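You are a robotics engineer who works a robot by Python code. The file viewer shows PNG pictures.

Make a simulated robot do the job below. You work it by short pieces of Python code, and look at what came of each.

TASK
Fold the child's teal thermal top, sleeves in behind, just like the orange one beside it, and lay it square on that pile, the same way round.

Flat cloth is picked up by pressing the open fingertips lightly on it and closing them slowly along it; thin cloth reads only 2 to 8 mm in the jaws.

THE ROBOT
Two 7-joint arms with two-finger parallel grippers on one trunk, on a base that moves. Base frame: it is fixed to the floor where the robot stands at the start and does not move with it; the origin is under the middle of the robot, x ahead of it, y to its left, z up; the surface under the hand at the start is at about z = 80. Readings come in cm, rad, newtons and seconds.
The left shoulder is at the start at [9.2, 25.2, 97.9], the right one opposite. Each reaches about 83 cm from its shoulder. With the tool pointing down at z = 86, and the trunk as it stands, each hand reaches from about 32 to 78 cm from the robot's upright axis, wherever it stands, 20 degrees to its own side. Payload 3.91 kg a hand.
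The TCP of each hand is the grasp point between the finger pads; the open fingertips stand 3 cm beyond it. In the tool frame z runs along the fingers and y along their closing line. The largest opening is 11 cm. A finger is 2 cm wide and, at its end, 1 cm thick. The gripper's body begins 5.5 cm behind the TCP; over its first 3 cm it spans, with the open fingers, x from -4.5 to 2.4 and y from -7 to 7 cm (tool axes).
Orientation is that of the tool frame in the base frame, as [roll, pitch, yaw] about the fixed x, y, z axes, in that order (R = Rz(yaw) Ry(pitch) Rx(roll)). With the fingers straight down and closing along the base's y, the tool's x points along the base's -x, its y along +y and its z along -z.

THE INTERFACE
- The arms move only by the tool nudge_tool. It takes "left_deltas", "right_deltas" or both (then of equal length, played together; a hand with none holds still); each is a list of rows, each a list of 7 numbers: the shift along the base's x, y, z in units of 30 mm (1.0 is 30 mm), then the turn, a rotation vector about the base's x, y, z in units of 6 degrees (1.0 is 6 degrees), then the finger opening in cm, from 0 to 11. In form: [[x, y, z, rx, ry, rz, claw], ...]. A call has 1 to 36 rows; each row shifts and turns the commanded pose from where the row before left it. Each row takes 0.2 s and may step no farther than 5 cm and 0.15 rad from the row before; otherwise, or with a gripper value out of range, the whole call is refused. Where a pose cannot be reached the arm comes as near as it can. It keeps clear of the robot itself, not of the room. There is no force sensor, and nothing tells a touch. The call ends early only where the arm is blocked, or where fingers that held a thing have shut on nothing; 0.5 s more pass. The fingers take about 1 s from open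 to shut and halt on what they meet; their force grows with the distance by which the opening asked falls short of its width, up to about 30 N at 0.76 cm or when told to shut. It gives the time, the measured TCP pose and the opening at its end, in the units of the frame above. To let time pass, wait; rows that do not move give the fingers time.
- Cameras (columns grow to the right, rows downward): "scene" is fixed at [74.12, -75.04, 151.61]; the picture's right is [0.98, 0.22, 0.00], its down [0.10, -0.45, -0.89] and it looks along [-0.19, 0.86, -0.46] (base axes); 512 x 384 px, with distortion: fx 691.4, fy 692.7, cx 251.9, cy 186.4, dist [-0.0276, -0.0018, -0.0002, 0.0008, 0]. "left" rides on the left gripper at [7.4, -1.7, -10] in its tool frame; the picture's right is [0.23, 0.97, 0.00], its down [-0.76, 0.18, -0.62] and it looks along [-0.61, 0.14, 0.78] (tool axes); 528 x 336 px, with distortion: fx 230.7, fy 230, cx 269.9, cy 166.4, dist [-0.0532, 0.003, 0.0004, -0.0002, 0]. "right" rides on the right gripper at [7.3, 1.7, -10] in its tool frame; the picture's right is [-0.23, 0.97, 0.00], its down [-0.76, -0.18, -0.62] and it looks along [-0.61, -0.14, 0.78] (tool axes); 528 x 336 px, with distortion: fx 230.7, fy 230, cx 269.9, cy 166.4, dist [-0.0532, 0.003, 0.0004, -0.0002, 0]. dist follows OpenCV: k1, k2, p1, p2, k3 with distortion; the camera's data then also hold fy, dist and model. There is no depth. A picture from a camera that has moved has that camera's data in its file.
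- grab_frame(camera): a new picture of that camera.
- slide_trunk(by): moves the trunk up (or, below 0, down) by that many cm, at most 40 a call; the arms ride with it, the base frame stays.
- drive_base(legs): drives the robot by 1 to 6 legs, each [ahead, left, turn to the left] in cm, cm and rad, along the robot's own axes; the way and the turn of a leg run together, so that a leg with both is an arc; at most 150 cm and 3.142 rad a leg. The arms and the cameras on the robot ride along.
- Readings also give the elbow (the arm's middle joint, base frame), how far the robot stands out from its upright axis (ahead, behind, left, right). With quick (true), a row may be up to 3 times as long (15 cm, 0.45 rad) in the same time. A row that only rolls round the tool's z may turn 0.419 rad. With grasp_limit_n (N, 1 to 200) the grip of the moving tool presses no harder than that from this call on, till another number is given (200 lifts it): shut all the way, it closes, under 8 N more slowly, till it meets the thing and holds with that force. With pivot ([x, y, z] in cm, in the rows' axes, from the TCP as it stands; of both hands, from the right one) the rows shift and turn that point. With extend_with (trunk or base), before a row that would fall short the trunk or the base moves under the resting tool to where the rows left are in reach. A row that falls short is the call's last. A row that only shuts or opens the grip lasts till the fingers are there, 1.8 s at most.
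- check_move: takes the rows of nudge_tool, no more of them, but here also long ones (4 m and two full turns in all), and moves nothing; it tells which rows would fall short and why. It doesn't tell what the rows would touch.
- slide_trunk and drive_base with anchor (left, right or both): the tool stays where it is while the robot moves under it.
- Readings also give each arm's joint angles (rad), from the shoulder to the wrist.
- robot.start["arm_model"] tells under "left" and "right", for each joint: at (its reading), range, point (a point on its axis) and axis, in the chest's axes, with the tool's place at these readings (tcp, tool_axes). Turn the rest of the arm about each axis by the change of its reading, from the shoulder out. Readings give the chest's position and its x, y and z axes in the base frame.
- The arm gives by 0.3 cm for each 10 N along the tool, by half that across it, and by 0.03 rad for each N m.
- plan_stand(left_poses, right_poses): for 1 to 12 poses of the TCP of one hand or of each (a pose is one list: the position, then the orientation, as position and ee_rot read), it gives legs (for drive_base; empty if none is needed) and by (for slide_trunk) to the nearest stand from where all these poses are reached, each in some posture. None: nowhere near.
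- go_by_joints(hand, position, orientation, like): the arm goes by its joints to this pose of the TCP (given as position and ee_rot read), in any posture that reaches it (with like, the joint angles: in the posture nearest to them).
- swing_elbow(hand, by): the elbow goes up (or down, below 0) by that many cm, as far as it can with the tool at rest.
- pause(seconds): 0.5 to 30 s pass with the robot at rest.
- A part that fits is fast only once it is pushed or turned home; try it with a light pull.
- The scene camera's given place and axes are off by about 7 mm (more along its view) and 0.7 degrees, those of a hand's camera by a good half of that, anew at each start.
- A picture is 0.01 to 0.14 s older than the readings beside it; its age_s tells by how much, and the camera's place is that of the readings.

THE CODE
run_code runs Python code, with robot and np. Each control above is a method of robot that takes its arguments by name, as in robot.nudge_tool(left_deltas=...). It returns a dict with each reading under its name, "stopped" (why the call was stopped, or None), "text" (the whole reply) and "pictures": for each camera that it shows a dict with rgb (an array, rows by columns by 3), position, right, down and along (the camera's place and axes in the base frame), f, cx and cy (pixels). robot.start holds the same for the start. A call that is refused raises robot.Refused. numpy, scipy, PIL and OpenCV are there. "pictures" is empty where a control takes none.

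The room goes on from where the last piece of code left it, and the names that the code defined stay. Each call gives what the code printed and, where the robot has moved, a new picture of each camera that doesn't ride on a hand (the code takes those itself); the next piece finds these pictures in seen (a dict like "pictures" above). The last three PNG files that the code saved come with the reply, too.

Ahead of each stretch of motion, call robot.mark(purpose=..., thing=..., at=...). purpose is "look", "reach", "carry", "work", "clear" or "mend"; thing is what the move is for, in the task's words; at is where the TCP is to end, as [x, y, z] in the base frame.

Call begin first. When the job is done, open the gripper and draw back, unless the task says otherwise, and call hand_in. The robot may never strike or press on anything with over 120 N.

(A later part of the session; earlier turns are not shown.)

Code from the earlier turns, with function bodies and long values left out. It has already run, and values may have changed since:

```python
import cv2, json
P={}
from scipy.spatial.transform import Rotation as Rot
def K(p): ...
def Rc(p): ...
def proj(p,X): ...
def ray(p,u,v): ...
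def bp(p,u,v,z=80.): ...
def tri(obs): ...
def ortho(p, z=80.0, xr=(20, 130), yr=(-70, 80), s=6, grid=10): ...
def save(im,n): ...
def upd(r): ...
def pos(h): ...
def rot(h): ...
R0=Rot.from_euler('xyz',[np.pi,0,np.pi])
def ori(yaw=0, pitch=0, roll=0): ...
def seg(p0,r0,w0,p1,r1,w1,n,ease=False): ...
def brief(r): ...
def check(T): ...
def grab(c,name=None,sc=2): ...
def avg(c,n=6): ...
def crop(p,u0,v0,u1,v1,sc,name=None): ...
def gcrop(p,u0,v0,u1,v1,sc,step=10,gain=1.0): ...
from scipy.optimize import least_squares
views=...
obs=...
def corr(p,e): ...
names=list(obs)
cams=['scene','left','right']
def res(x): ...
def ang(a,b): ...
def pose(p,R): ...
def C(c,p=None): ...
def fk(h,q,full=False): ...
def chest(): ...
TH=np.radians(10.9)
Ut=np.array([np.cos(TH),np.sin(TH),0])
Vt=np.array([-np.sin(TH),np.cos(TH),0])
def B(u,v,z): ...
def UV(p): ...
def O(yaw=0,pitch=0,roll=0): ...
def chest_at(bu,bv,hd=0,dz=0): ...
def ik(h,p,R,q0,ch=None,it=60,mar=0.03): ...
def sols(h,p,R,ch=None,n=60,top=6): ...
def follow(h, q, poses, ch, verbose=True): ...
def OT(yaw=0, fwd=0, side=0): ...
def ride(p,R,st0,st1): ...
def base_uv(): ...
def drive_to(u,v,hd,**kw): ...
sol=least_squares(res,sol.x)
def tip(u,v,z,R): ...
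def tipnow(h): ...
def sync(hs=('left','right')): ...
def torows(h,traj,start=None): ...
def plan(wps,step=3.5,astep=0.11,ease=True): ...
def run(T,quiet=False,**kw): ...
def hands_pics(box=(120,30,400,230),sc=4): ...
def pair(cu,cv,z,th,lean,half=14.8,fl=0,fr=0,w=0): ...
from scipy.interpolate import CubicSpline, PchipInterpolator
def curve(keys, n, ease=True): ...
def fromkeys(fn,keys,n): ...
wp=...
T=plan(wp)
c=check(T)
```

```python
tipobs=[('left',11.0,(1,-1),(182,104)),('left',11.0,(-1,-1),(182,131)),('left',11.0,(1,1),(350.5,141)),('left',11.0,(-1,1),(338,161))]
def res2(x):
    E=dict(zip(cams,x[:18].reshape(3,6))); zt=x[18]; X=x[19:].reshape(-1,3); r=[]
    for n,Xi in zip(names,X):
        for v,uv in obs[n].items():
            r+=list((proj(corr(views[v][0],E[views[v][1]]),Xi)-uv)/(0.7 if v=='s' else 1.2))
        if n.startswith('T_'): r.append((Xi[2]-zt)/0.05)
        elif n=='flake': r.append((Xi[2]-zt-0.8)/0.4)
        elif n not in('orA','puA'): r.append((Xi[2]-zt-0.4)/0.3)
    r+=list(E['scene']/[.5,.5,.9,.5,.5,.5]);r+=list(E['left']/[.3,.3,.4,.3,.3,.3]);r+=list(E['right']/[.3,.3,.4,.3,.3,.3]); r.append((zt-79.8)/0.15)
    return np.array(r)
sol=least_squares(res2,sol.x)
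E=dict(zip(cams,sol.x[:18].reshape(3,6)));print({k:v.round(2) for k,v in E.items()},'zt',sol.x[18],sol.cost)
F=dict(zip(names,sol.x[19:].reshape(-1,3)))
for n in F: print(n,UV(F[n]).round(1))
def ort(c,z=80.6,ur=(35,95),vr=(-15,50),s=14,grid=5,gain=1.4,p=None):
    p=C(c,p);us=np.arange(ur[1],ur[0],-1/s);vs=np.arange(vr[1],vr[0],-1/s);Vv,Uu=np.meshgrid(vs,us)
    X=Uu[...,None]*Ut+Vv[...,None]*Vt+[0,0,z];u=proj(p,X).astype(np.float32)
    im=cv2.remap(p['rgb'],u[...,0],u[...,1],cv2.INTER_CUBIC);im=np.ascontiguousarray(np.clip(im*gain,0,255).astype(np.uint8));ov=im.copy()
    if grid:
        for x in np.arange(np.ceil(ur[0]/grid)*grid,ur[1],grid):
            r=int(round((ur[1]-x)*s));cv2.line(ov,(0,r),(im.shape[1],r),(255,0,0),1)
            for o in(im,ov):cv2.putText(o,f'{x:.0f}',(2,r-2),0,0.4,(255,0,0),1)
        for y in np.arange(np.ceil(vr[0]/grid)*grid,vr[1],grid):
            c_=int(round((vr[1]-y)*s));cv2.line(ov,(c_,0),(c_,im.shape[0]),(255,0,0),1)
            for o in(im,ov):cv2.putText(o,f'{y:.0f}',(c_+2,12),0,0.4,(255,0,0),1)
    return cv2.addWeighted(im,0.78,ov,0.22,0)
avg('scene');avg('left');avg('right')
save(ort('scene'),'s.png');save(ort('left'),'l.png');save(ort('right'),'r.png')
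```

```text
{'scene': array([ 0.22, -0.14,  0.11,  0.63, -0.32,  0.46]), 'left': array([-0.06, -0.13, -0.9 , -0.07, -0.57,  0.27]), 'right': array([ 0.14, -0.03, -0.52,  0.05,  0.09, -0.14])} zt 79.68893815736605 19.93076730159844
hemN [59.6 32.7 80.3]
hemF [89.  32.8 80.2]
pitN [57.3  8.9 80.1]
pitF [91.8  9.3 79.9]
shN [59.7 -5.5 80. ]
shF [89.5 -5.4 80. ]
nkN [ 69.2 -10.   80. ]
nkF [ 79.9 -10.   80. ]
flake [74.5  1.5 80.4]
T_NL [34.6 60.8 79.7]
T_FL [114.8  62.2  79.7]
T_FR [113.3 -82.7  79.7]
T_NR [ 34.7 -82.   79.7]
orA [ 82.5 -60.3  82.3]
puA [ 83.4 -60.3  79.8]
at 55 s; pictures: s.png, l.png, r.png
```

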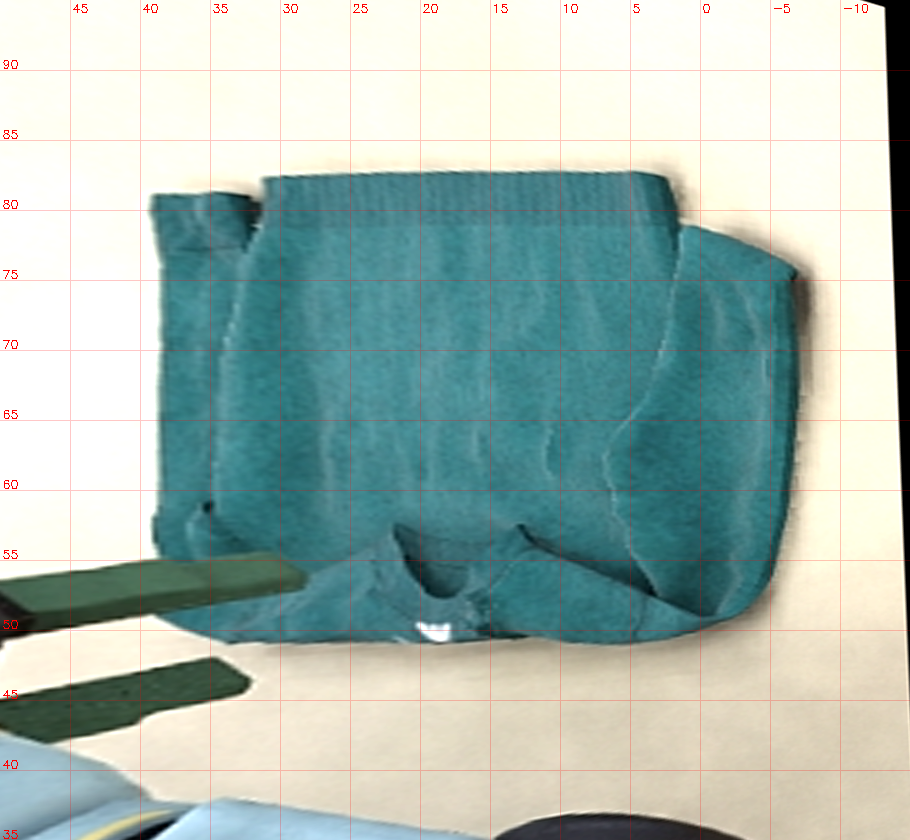

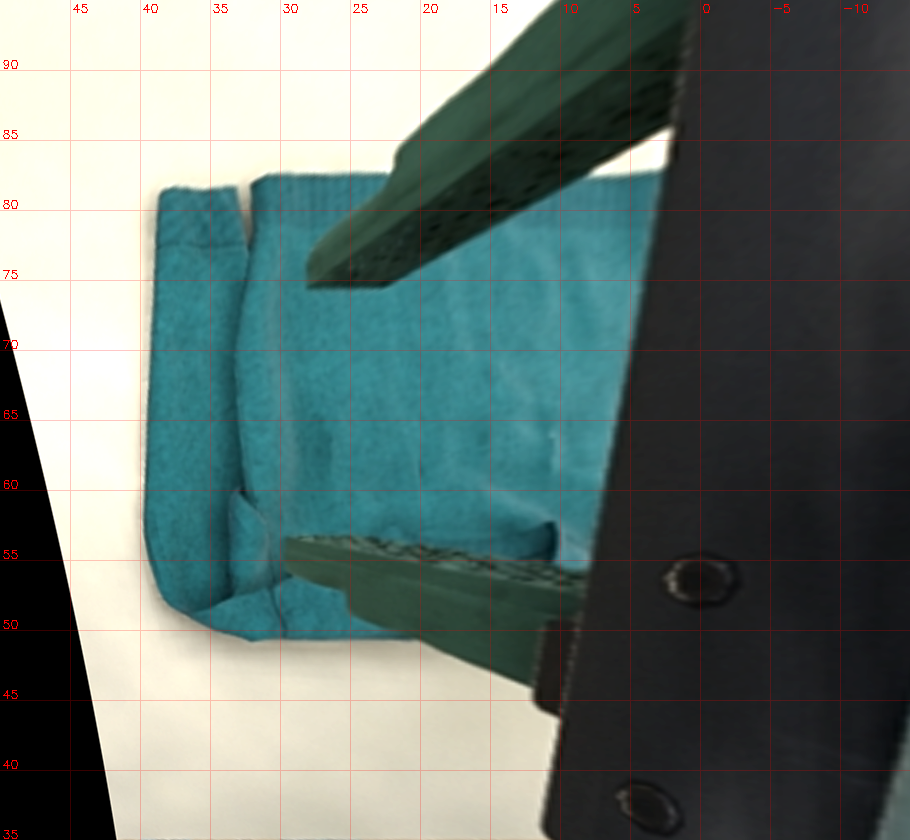

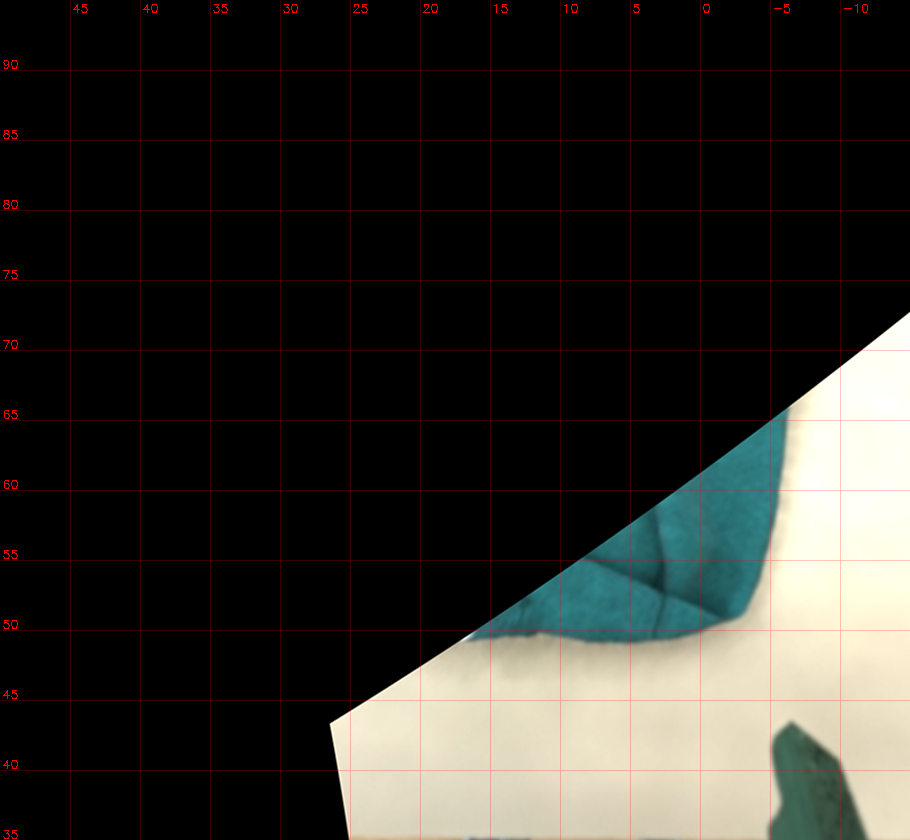

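```python
save(gcrop(P['scene'],195,190,315,350,7,10,1.6),'s.png');save(gcrop(P['left'],160,40,280,210,6,10,1.2),'l.png');save(gcrop(P['right'],90,0,310,90,5,10,1.5),'r.png')
pileR2=P['right']
```

```text
at 55 s; pictures: s.png, l.png, r.png
```

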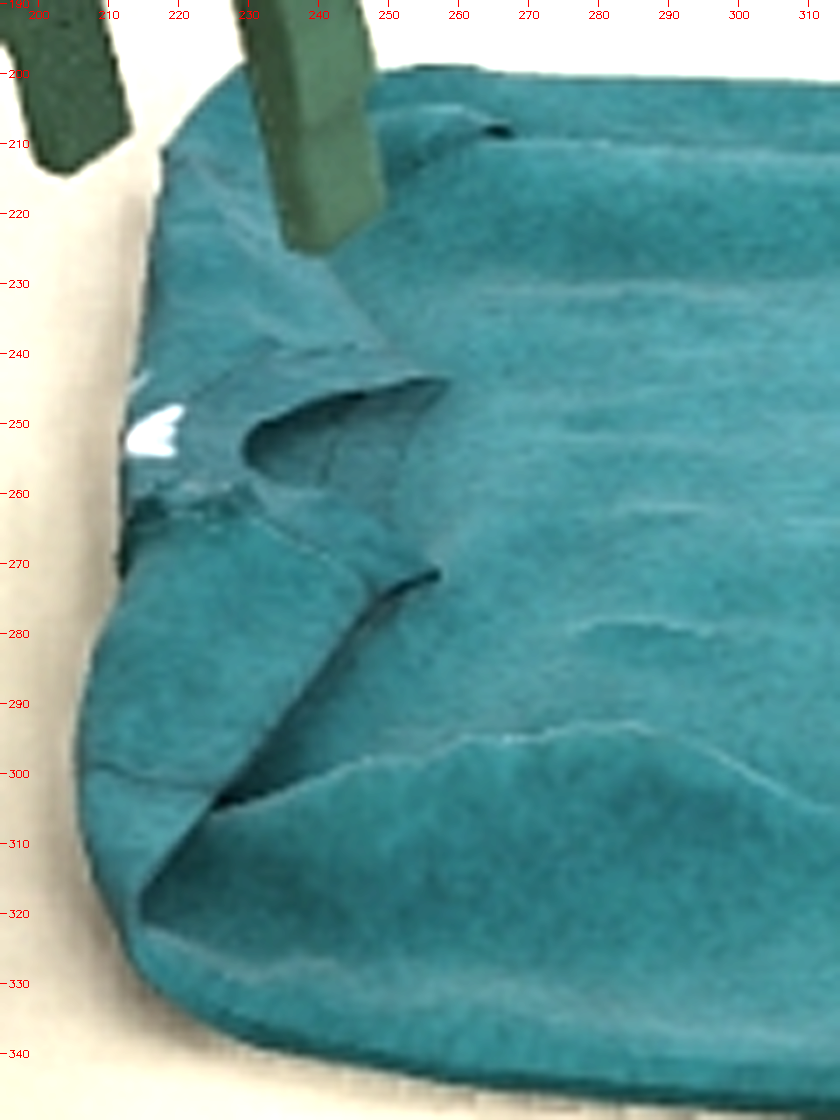

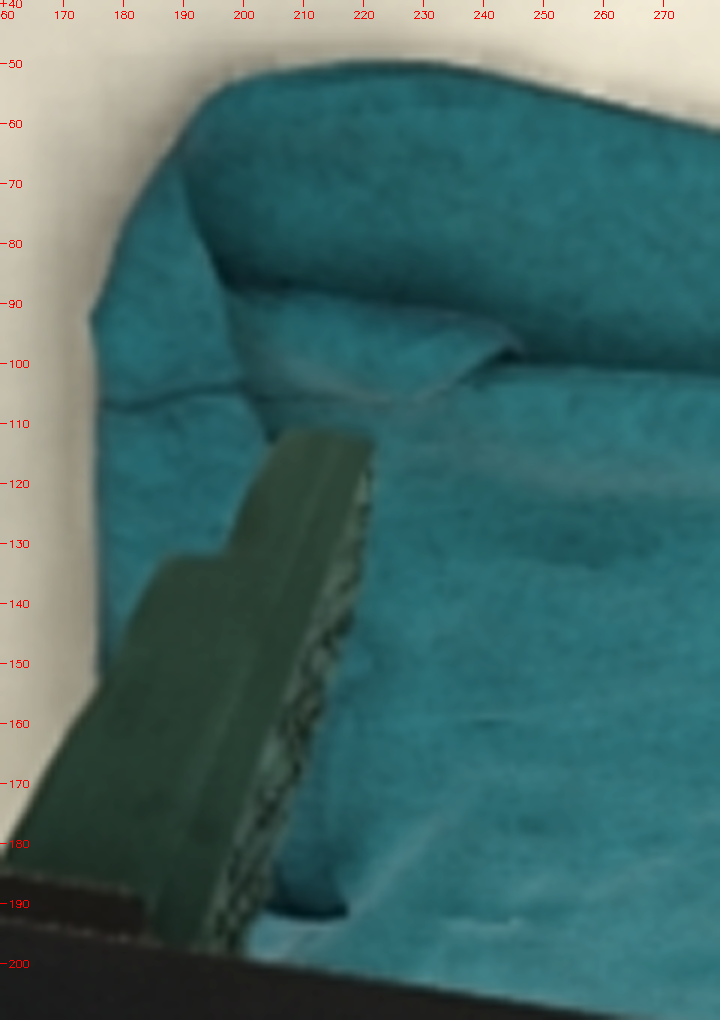

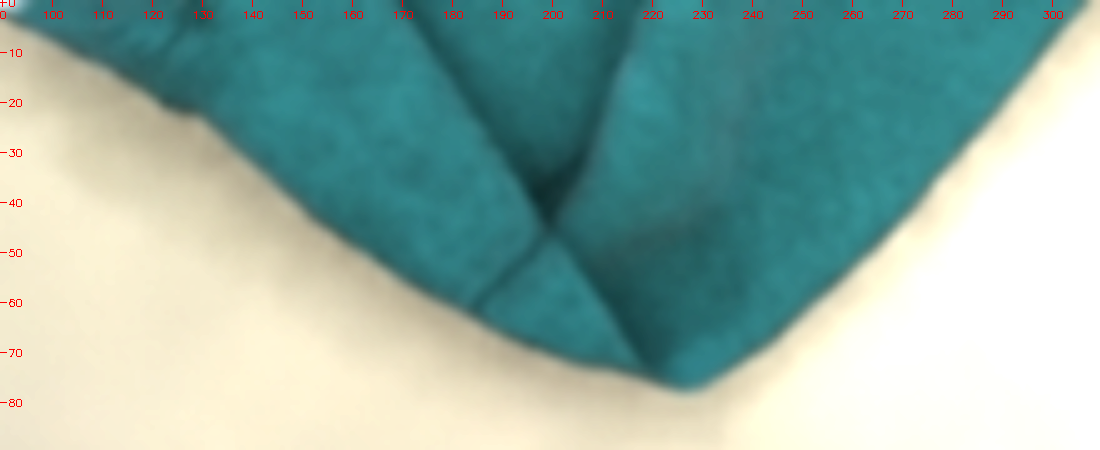

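```python
def T2(*a):
    X,r=tri([(C(c),u,v) for c,u,v in a]);print(UV(X).round(1),[x.tolist() for x in r]);return UV(X)
print('neck R');T2(('scene',257.3,271.3),('left',217,191.3))
print('shoulder R');T2(('scene',226.3,302),('right',199,45.5))
print('pleat L');T2(('scene',267.5,208.3),('left',246.5,99))
print('cuff L outer');T2(('scene',372.5,201),('left',370.5,89))
print('hem L');T2(('scene',384,221),('left',357,120))
for z in(81,82,83):print(z,UV(bp(C('scene'),258.5,244,z)).round(1),UV(bp(C('left'),200,103.5,z)).round(1))
def OL(yaw,lean=0,tilt=0):
    # closing line at (90+yaw) deg from U. lean: about the tool's x (in the closing plane), >0 fingers point to the tool's +y side; tilt: about the closing line, >0 fingers point away from the camera side
    return Rot.from_euler('z',TH+np.radians(yaw))*Rot.from_euler('y',-tilt,degrees=True)*Rot.from_euler('x',lean,degrees=True)*R0
def tp_(u,v,z,R,w): return (tip(u,v,z,R),R,w)
for yr in(-112,-90):
  for l0,l1 in[(-35,-10),(-35,-25)]:
    wp=[{'left':tp_(56,26,88,OL(-70,l0,10),4),'right':tp_(56,7.5,88,OL(yr,l0,-15),4)},
        {'left':tp_(54.5,25.5,82,OL(-70,l0,10),4),'right':tp_(54.5,7.5,82,OL(yr,l0,-15),4)},
        {'left':tp_(49,25.5,87,OL(-85,(l0+l1)/2,10),0),'right':tp_(49,7.5,87,OL(-95,(l0+l1)/2,-15),0)},
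        {'left':tp_(42.5,25.5,82,OL(-95,l1,10),0),'right':tp_(42.5,7.5,82,OL(-85,l1,-15),0)}]
    print(yr,l0,l1);check(plan(wp))
```

```text
neck R
[57.6 11.7 81.5] [[0.0, -0.0], [0.0, -0.0]]
shoulder R
[52.7  2.5 81.8] [[0.0, -0.0], [-0.0, 0.0]]
pleat L
[59.6 33.3 81.8] [[2.2, -0.3], [-2.8, -0.4]]
cuff L outer
[81.  38.4 81.1] [[0.1, -0.0], [-0.1, -0.0]]
hem L
[82.4 31.9 80.1] [[-0.6, 0.4], [0.8, 0.2]]
81 [57.6 21.2 81. ] [53.1 31.  81. ]
82 [57.6 19.6 82. ] [53.1 31.5 82. ]
83 [57.6 18.1 83. ] [53.1 32.  83. ]
-112 -35 -10
16 rows: every row is in reach
-112 -35 -25
16 rows: every row is in reach
-90 -35 -10
19 rows: every row is in reach
-90 -35 -25
19 rows: every row is in reach
at 55 s; pictures: scene
```

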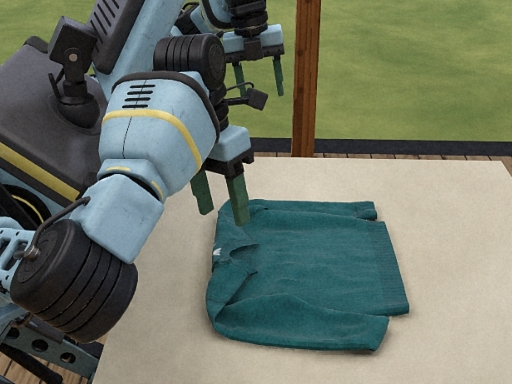

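```python
def low(u,v,z,R,w,side):
    # TCP pose that puts the pad edge (tip) of the finger on tool side `side` (+1/-1 along the tool's y) at (u,v,z)
    return (B(u,v,z)-R.apply([0,side*w/2,3.]),R,w)
RLf=OL(-70,-40,0);RRf=OL(-113,-40,-3)
print(UV(RLf.apply([0,1,0])).round(2),UV(RLf.apply([0,0,1])).round(2))
dL=np.array([np.cos(np.radians(20)),np.sin(np.radians(20))]);dR=np.array([np.cos(np.radians(-23)),np.sin(np.radians(-23))])
eL=np.array([55.3,25.5]);eR=np.array([54.9,7.3])
def fl(s,z,w,zr=None): return {'left':low(*(eL+s*dL),z,RLf,w,1),'right':low(*(eR+s*dR),z if zr is None else zr,RRf,w,1)}
wp=[dict(fl(3.5,88,4),ease=False),dict(fl(2,82.5,4),n=3)]
rest=[fl(-2,81,4),{'left':tp_(49,25.5,86,OL(-85,-20,0),0),'right':tp_(49,7.5,86,OL(-95,-20,-5),0)},{'left':tp_(43,25.5,81.6,OL(-95,5,5),0),'right':tp_(43,7.5,81.6,OL(-85,5,-10),0)}]
check(plan(wp+rest))
T=plan(wp);c=check(T)
if 'every row' in c['text']:
    robot.mark(purpose='reach',thing='turned-over shoulder edge of the teal top',at=list(map(float,T['left'][-1][0])))
    run(T);hands_pics((100,0,440,240),3)
```

```text
[ 0.72  0.26 -0.64] [-0.6  -0.22 -0.77]
24 rows: right hand would fall short: row 24 (row 24: joint 4 at its end (1 is at the shoulder); short by 1.0 cm and 0.052 rad; the last pose is in reach with the trunk moved by 15.0 cm; with extend_with the robot looks for a place from which the rows are in reach)
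12 rows: every row is in reach
t 58.1 stopped None
  left [51.43, 36.7, 86.08] [-2.44, 0.002, 2.107] 3.94 elbow [40.19, 64.9, 99.0] [2.246, 0.517, -1.536, 1.585, 2.299, -1.703, -0.084]
  right [54.79, 16.88, 86.15] [-2.445, -0.049, 1.36] 3.97 elbow [53.8, -14.29, 97.19] [2.175, 0.592, -1.433, 1.651, -0.892, 1.7, -0.047]
  base [8.53, 19.06, 0.186] chest [15.91, 20.66, 99.12] [-23.7, 27.7]
  tips [55.62 25.65 83.79] [55.27  7.07 83.85]
at 58 s; pictures: scene, l.png, r.png
```

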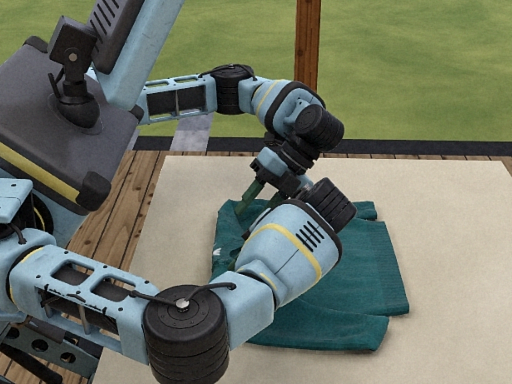

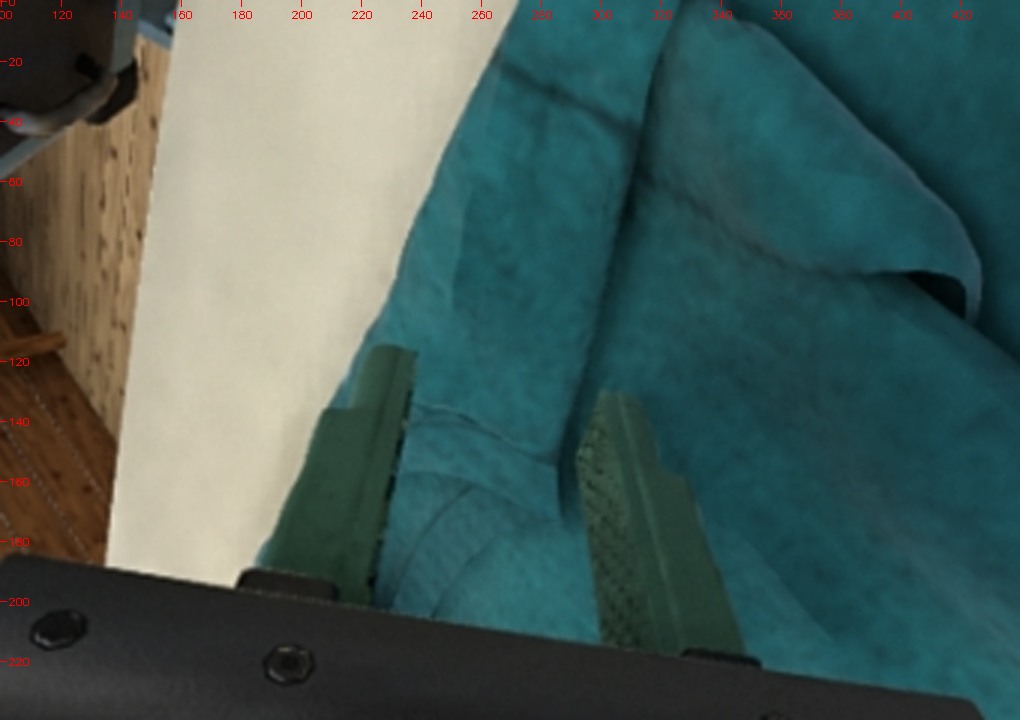

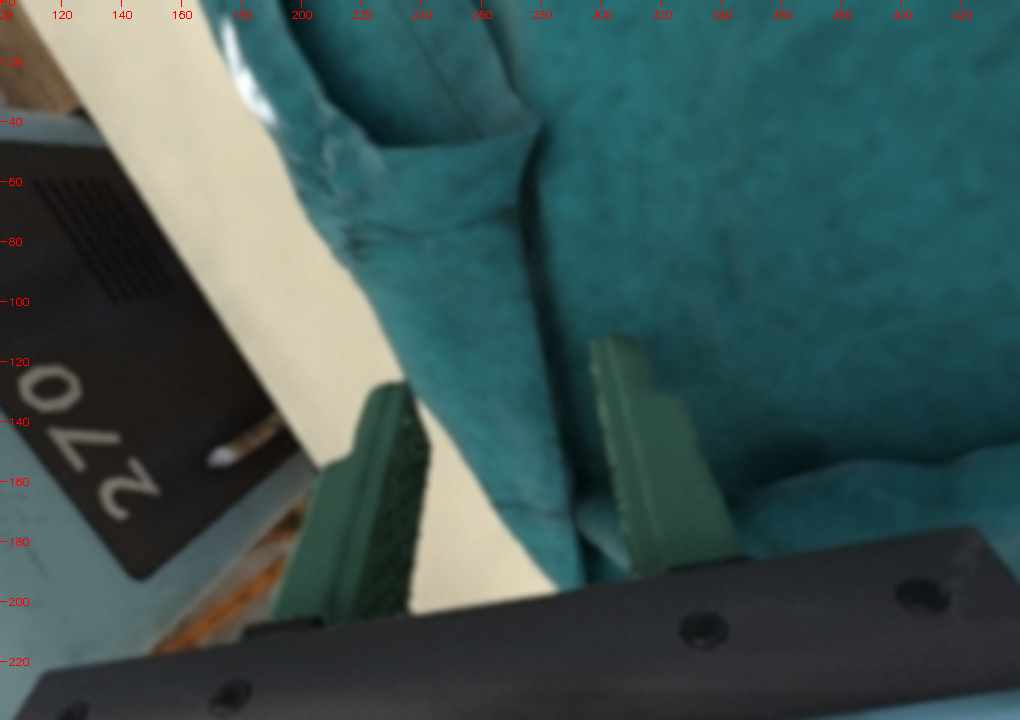

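```python
robot.mark(purpose='work',thing='take the turned-over shoulder edge',at=list(map(float,fl(-2,81,0)['left'][0])))
T=plan([dict(fl(0.9,80.95,4),n=2),dict(fl(-2.2,80.95,3.6),n=4),dict(fl(-2.2,81.05,0),n=6,ease=False),dict(fl(-2.2,81.1,0),n=2)])
c=check(T)
if 'every row' in c['text']:
    run(T);hands_pics((100,0,440,240),3)
```

```text
14 rows: every row is in reach
t 61.0 stopped None
  left [49.16, 35.33, 83.38] [-2.441, 0.003, 2.108] 0.0 elbow [39.9, 65.4, 97.8] [2.211, 0.534, -1.564, 1.693, 2.267, -1.611, -0.042]
  right [52.27, 17.47, 83.41] [-2.444, -0.056, 1.358] 0.22 elbow [53.62, -14.9, 95.9] [2.136, 0.611, -1.464, 1.754, -0.923, 1.606, -0.017]
  base [8.53, 19.06, 0.186] chest [15.92, 20.66, 99.07] [-23.7, 27.7]
  tips [53.14 24.73 81.09] [52.91  8.15 81.11]
at 61 s; pictures: scene, l.png, r.png
```

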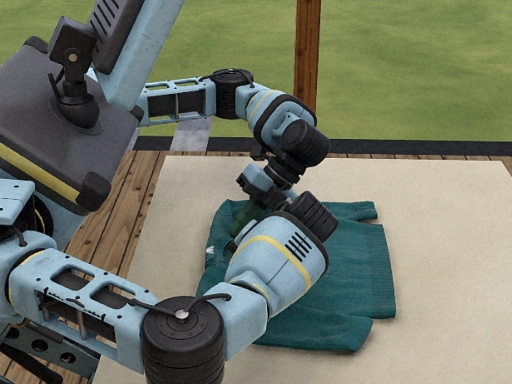

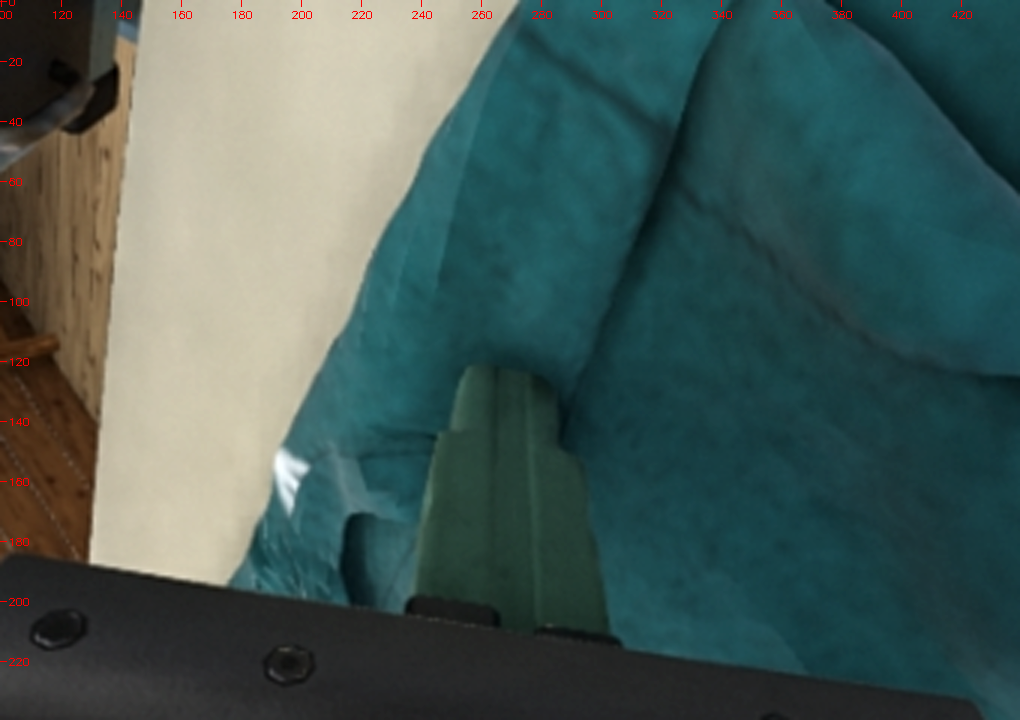

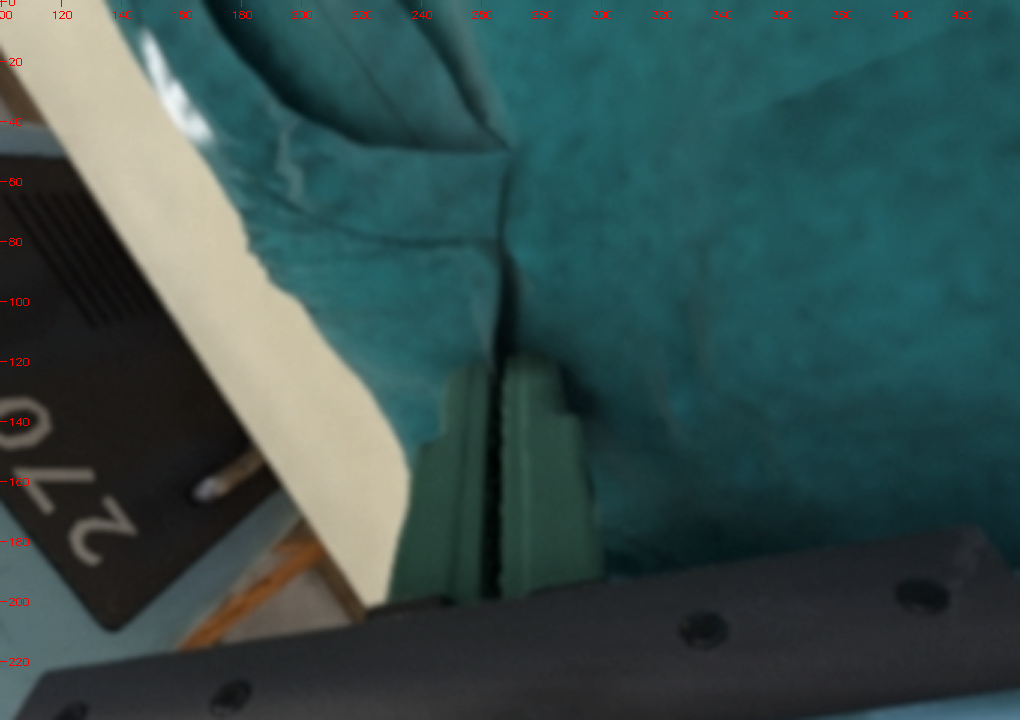

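```python
wp=[{'left':tp_(55,27,84.5,OL(-72,-35,0),3),'right':tp_(52.2,8.1,83,OL(-110,-37,-3),0),'n':3,'ease':False},
    {'left':tp_(55,29,90,OL(-75,-25,0),4),'right':tp_(48,7.8,86,OL(-100,-25,-5),0),'n':4,'ease':False},
    {'left':tp_(54,30,92,OL(-78,-20,0),4),'right':tp_(44,7.6,85,OL(-92,-14,-6),0),'n':3,'ease':False},
    {'left':tp_(54,30,92,OL(-80,-18,0),4),'right':tp_(41.5,7.5,82,OL(-88,-8,-8),0),'n':4}]
T=plan(wp);c=check(T)
if 'every row' in c['text']:
    robot.mark(purpose='work',thing='lay the neck part of the teal top flat',at=list(map(float,T['right'][-1][0])))
    run(T);hands_pics((0,0,528,336),2)
```

```text
14 rows: every row is in reach
t 64.2 stopped None
  left [48.13, 40.0, 94.89] [-2.824, 0.002, 1.937] 4.0 elbow [37.1, 67.31, 105.88] [2.485, 0.614, -1.45, 1.838, 2.187, -1.798, -0.051]
  right [39.85, 14.91, 85.03] [-3.0, -0.142, 1.794] 0.19 elbow [53.1, -16.1, 100.82] [2.306, 0.649, -1.424, 2.45, -1.258, 1.477, 0.192]
  base [8.53, 19.06, 0.186] chest [15.94, 20.67, 99.02] [-23.7, 27.7]
  tips [53.9  30.01 92.04] [41.51  7.51 82.09]
at 64 s; pictures: scene, l.png, r.png
```

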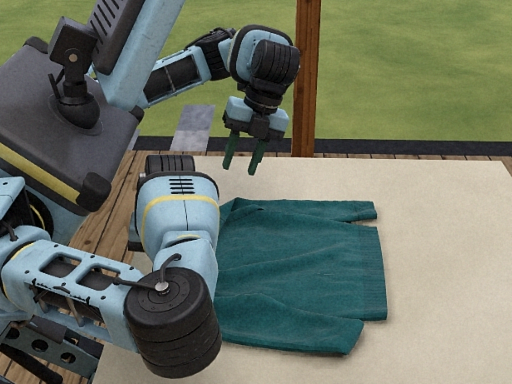

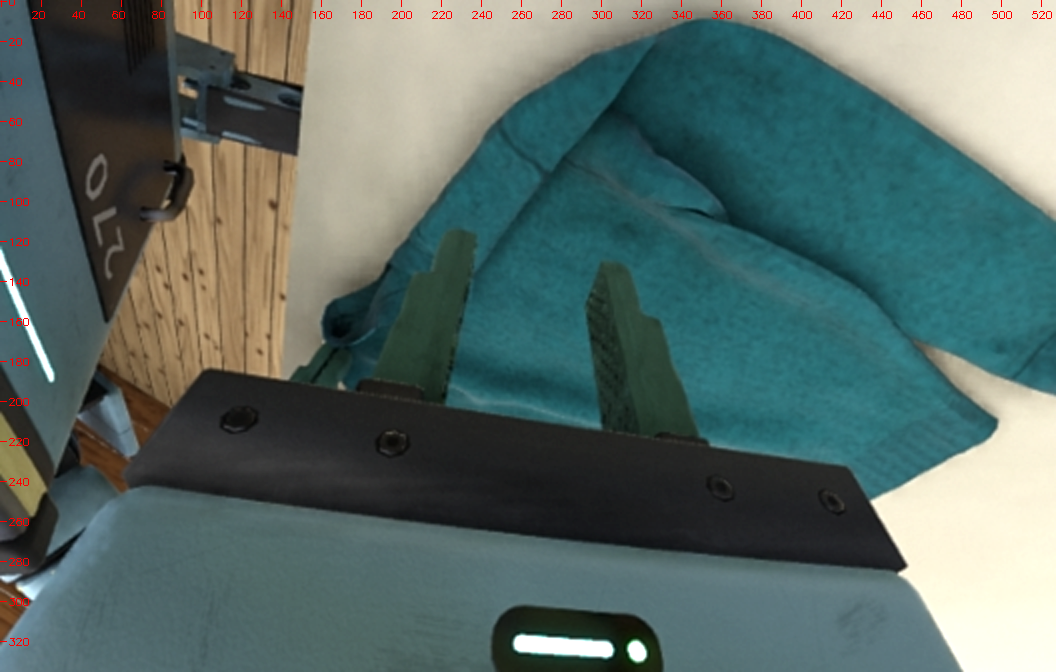

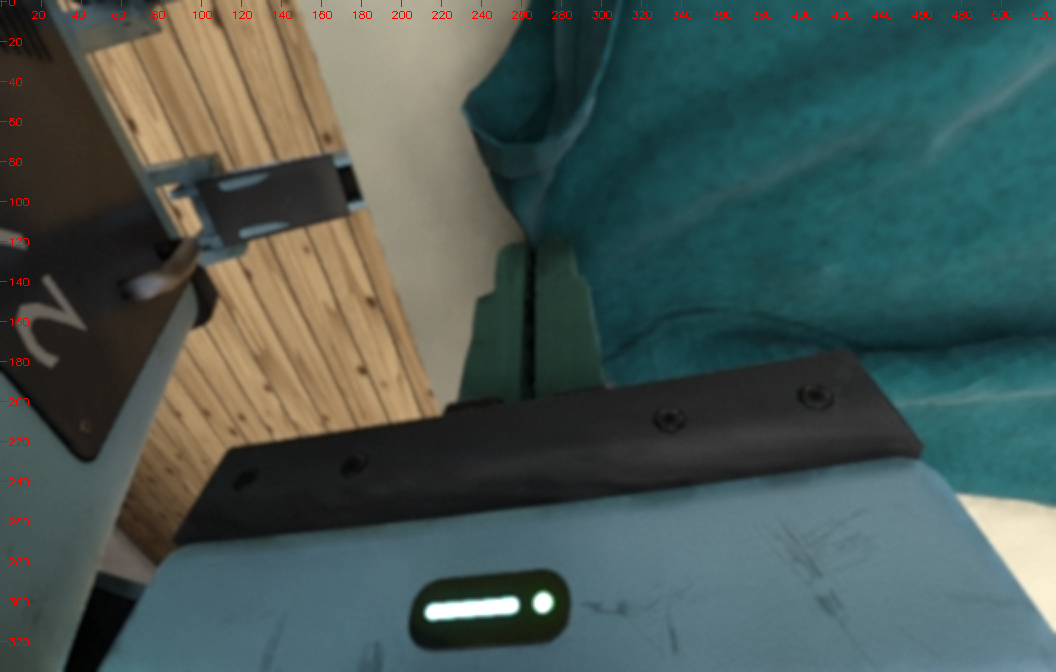

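```python
avg('scene',3)
save(ort('left',z=81.3,ur=(35,70),vr=(5,45),s=24,gain=1.3),'l.png');save(ort('scene'),'s.png');save(ort('right',z=81,ur=(33,65),vr=(-8,22),s=24,gain=1.4),'r.png')
```

```text
at 64 s; pictures: l.png, s.png, r.png
```

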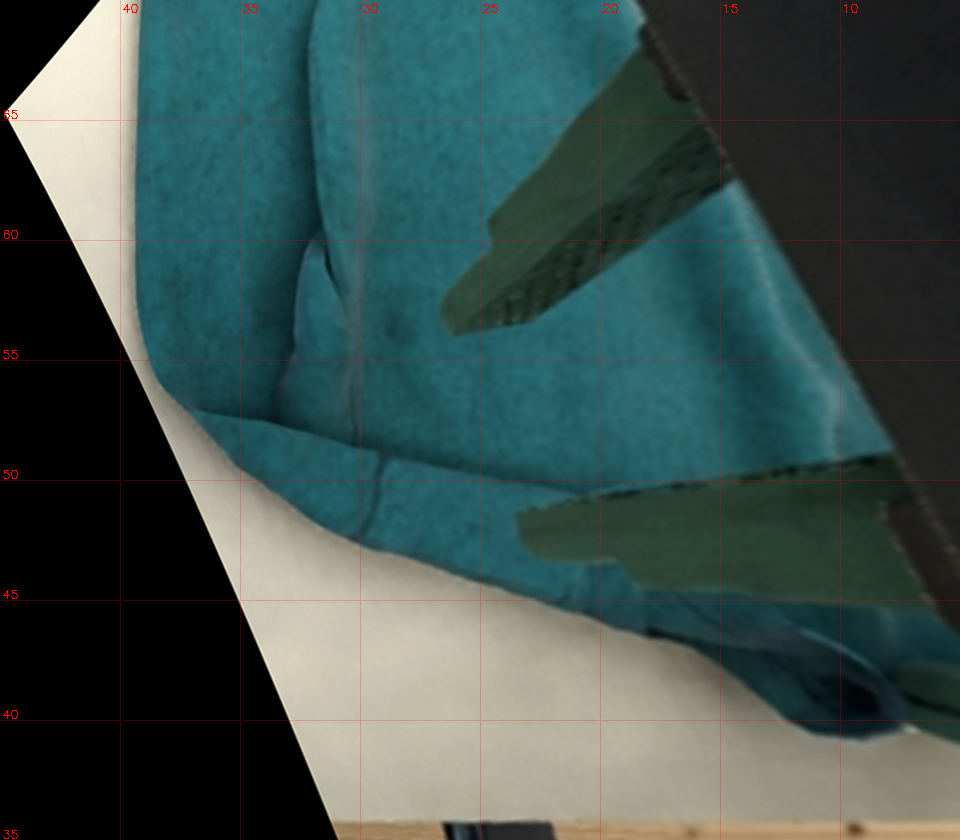

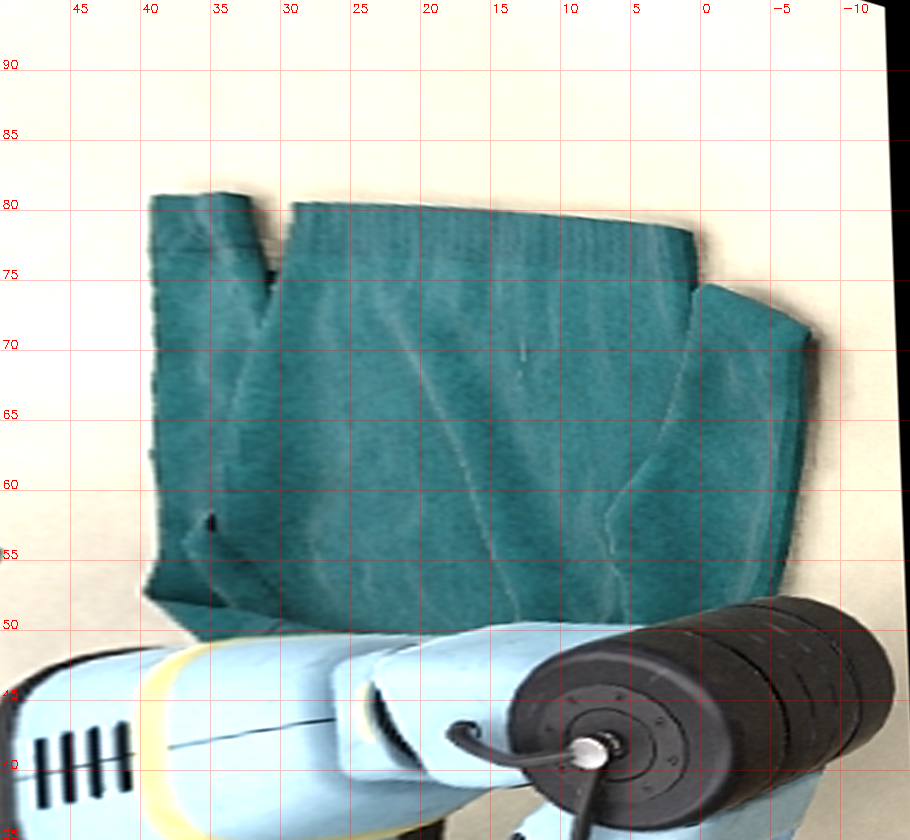

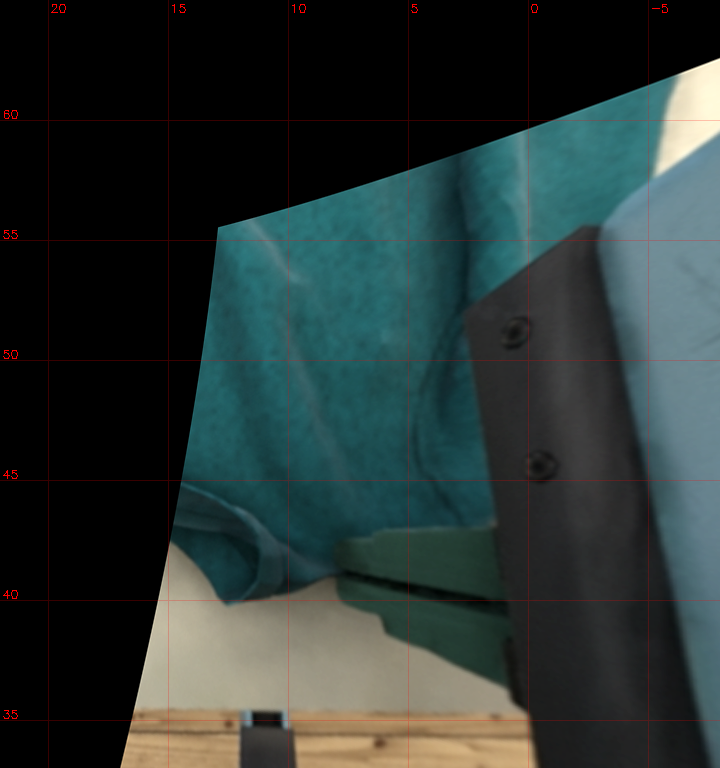

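```python
save(gcrop(P['scene'],195,185,275,255,11,10,1.7),'s.png');save(gcrop(P['left'],200,0,380,160,5,10,1.4),'l.png')
cl=C('left');cs=C('scene')
for z in(80.5,81,81.5,82,82.5,83):
    X=bp(cl,274,85,z);X2=bp(cl,328,19,z);print(z,UV(X).round(1),proj(cs,X).round(1),UV(X2).round(1),proj(cs,X2).round(1))
```

```text
80.5 [50.9 29.  80.5] [225.5 223.6] [52.9 37.  80.5] [237.4 203.8]
81 [51.  29.2 81. ] [225.9 221. ] [52.9 37.  81. ] [237.6 201.6]
81.5 [51.1 29.4 81.5] [226.4 218.3] [53.  37.  81.5] [237.8 199.5]
82 [51.2 29.5 82. ] [226.8 215.7] [53.  37.1 82. ] [238.  197.3]
82.5 [51.2 29.7 82.5] [227.2 213. ] [53.1 37.1 82.5] [238.2 195.1]
83 [51.3 29.9 83. ] [227.7 210.4] [53.1 37.1 83. ] [238.4 192.9]
at 64 s; pictures: s.png, l.png
```

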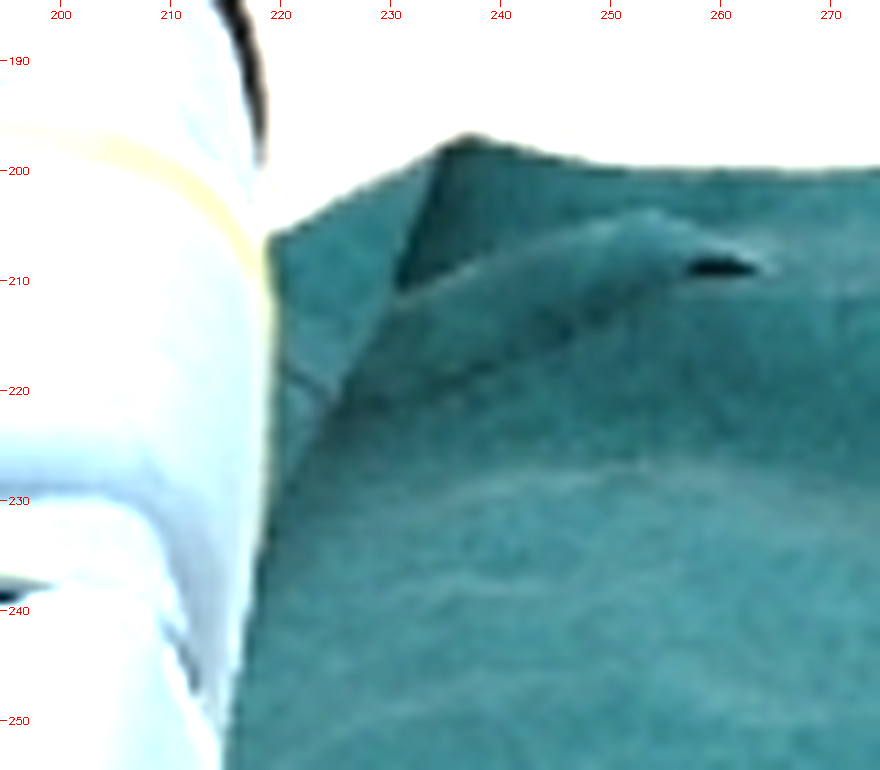

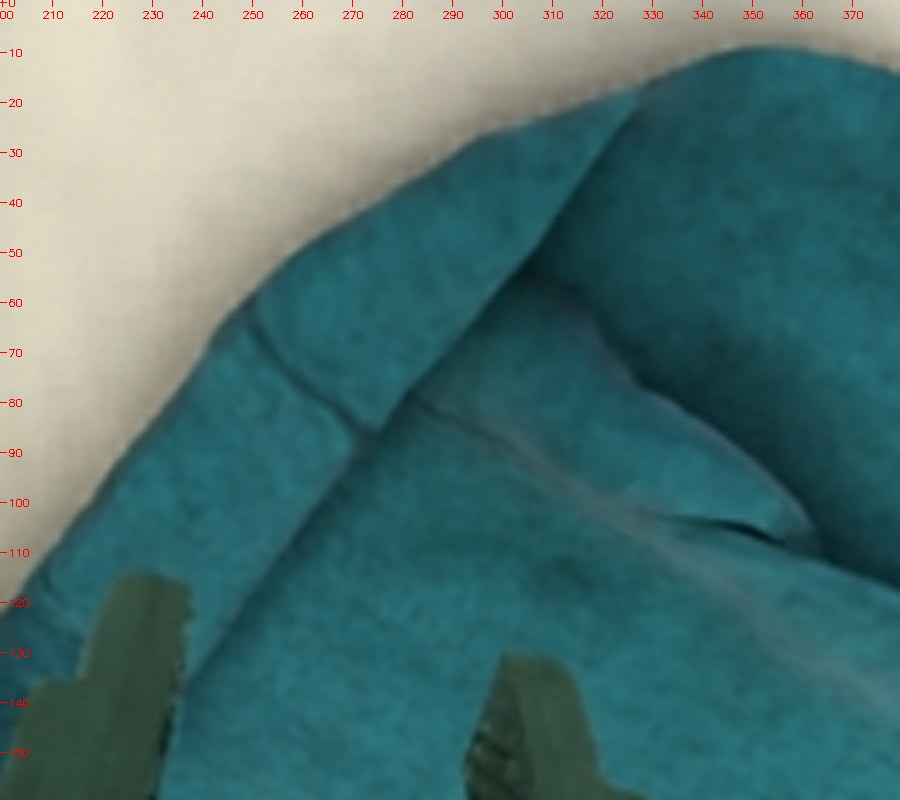

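```python
wp=[{'right':tp_(41.3,7.5,82,OL(-88,-8,-8),2.5),'left':(None,None,4),'n':3},{'right':tp_(42,7,87,OL(-90,-10,-8),3.5),'n':2,'ease':False},
    {'right':(B(54,-4,108),OT(-130,10),4),'left':tp_(54,27,93,OL(-80,-18,0),5),'ease':False}]
T=plan(wp);c=check(T)
if 'every row' in c['text']:
    robot.mark(purpose='clear',thing='right shoulder of the teal top',at=list(map(float,T['right'][-1][0])))
    run(T)
    robot.mark(purpose='reach',thing='collar of the teal top',at=list(map(float,tip(49,27,93,OL(-80,-18,0)))))
    drive_to(7,16,0);sync()
    avg('scene');avg('left',3)
    save(gcrop(P['scene'],150,180,410,370,4,10,1.5),'s.png');save(gcrop(P['left'],100,0,440,240,3,20,1.3),'l.png');save(ort('scene',ur=(30,90)),'o.png')
```

```text
13 rows: every row is in reach
t 68.1 stopped None
  left [48.7, 37.03, 95.88] [-2.824, 0.002, 1.934] 5.09 elbow [38.7, 64.9, 106.99] [2.512, 0.527, -1.457, 1.787, 2.208, -1.782, -0.019]
  right [53.8, 6.25, 108.06] [3.008, -0.108, 1.072] 4.1 elbow [46.79, -21.2, 112.12] [2.779, 0.791, -1.307, 1.92, -1.094, 1.963, 0.382]
  base [8.53, 19.06, 0.186] chest [15.94, 20.67, 99.05] [-23.7, 27.7]
  tips [53.9  26.99 93.03] [ 54.52  -4.04 105.1 ]
t 69.5 stopped None
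  left [43.89, 35.19, 95.83] [-2.824, 0.001, 1.939] 5.09 elbow [33.7, 63.0, 107.01] [2.512, 0.527, -1.457, 1.787, 2.208, -1.782, -0.019]
  right [49.1, 4.44, 108.04] [3.007, -0.108, 1.079] 4.1 elbow [42.3, -23.09, 112.09] [2.779, 0.791, -1.306, 1.92, -1.094, 1.962, 0.38]
  base [3.41, 17.34, 0.188] chest [11.19, 18.66, 99.03] [-23.7, 27.7]
base uv (np.float64(6.6), np.float64(16.4), np.float64(-0.1))
at 70 s; pictures: scene, s.png, l.png, o.png
```

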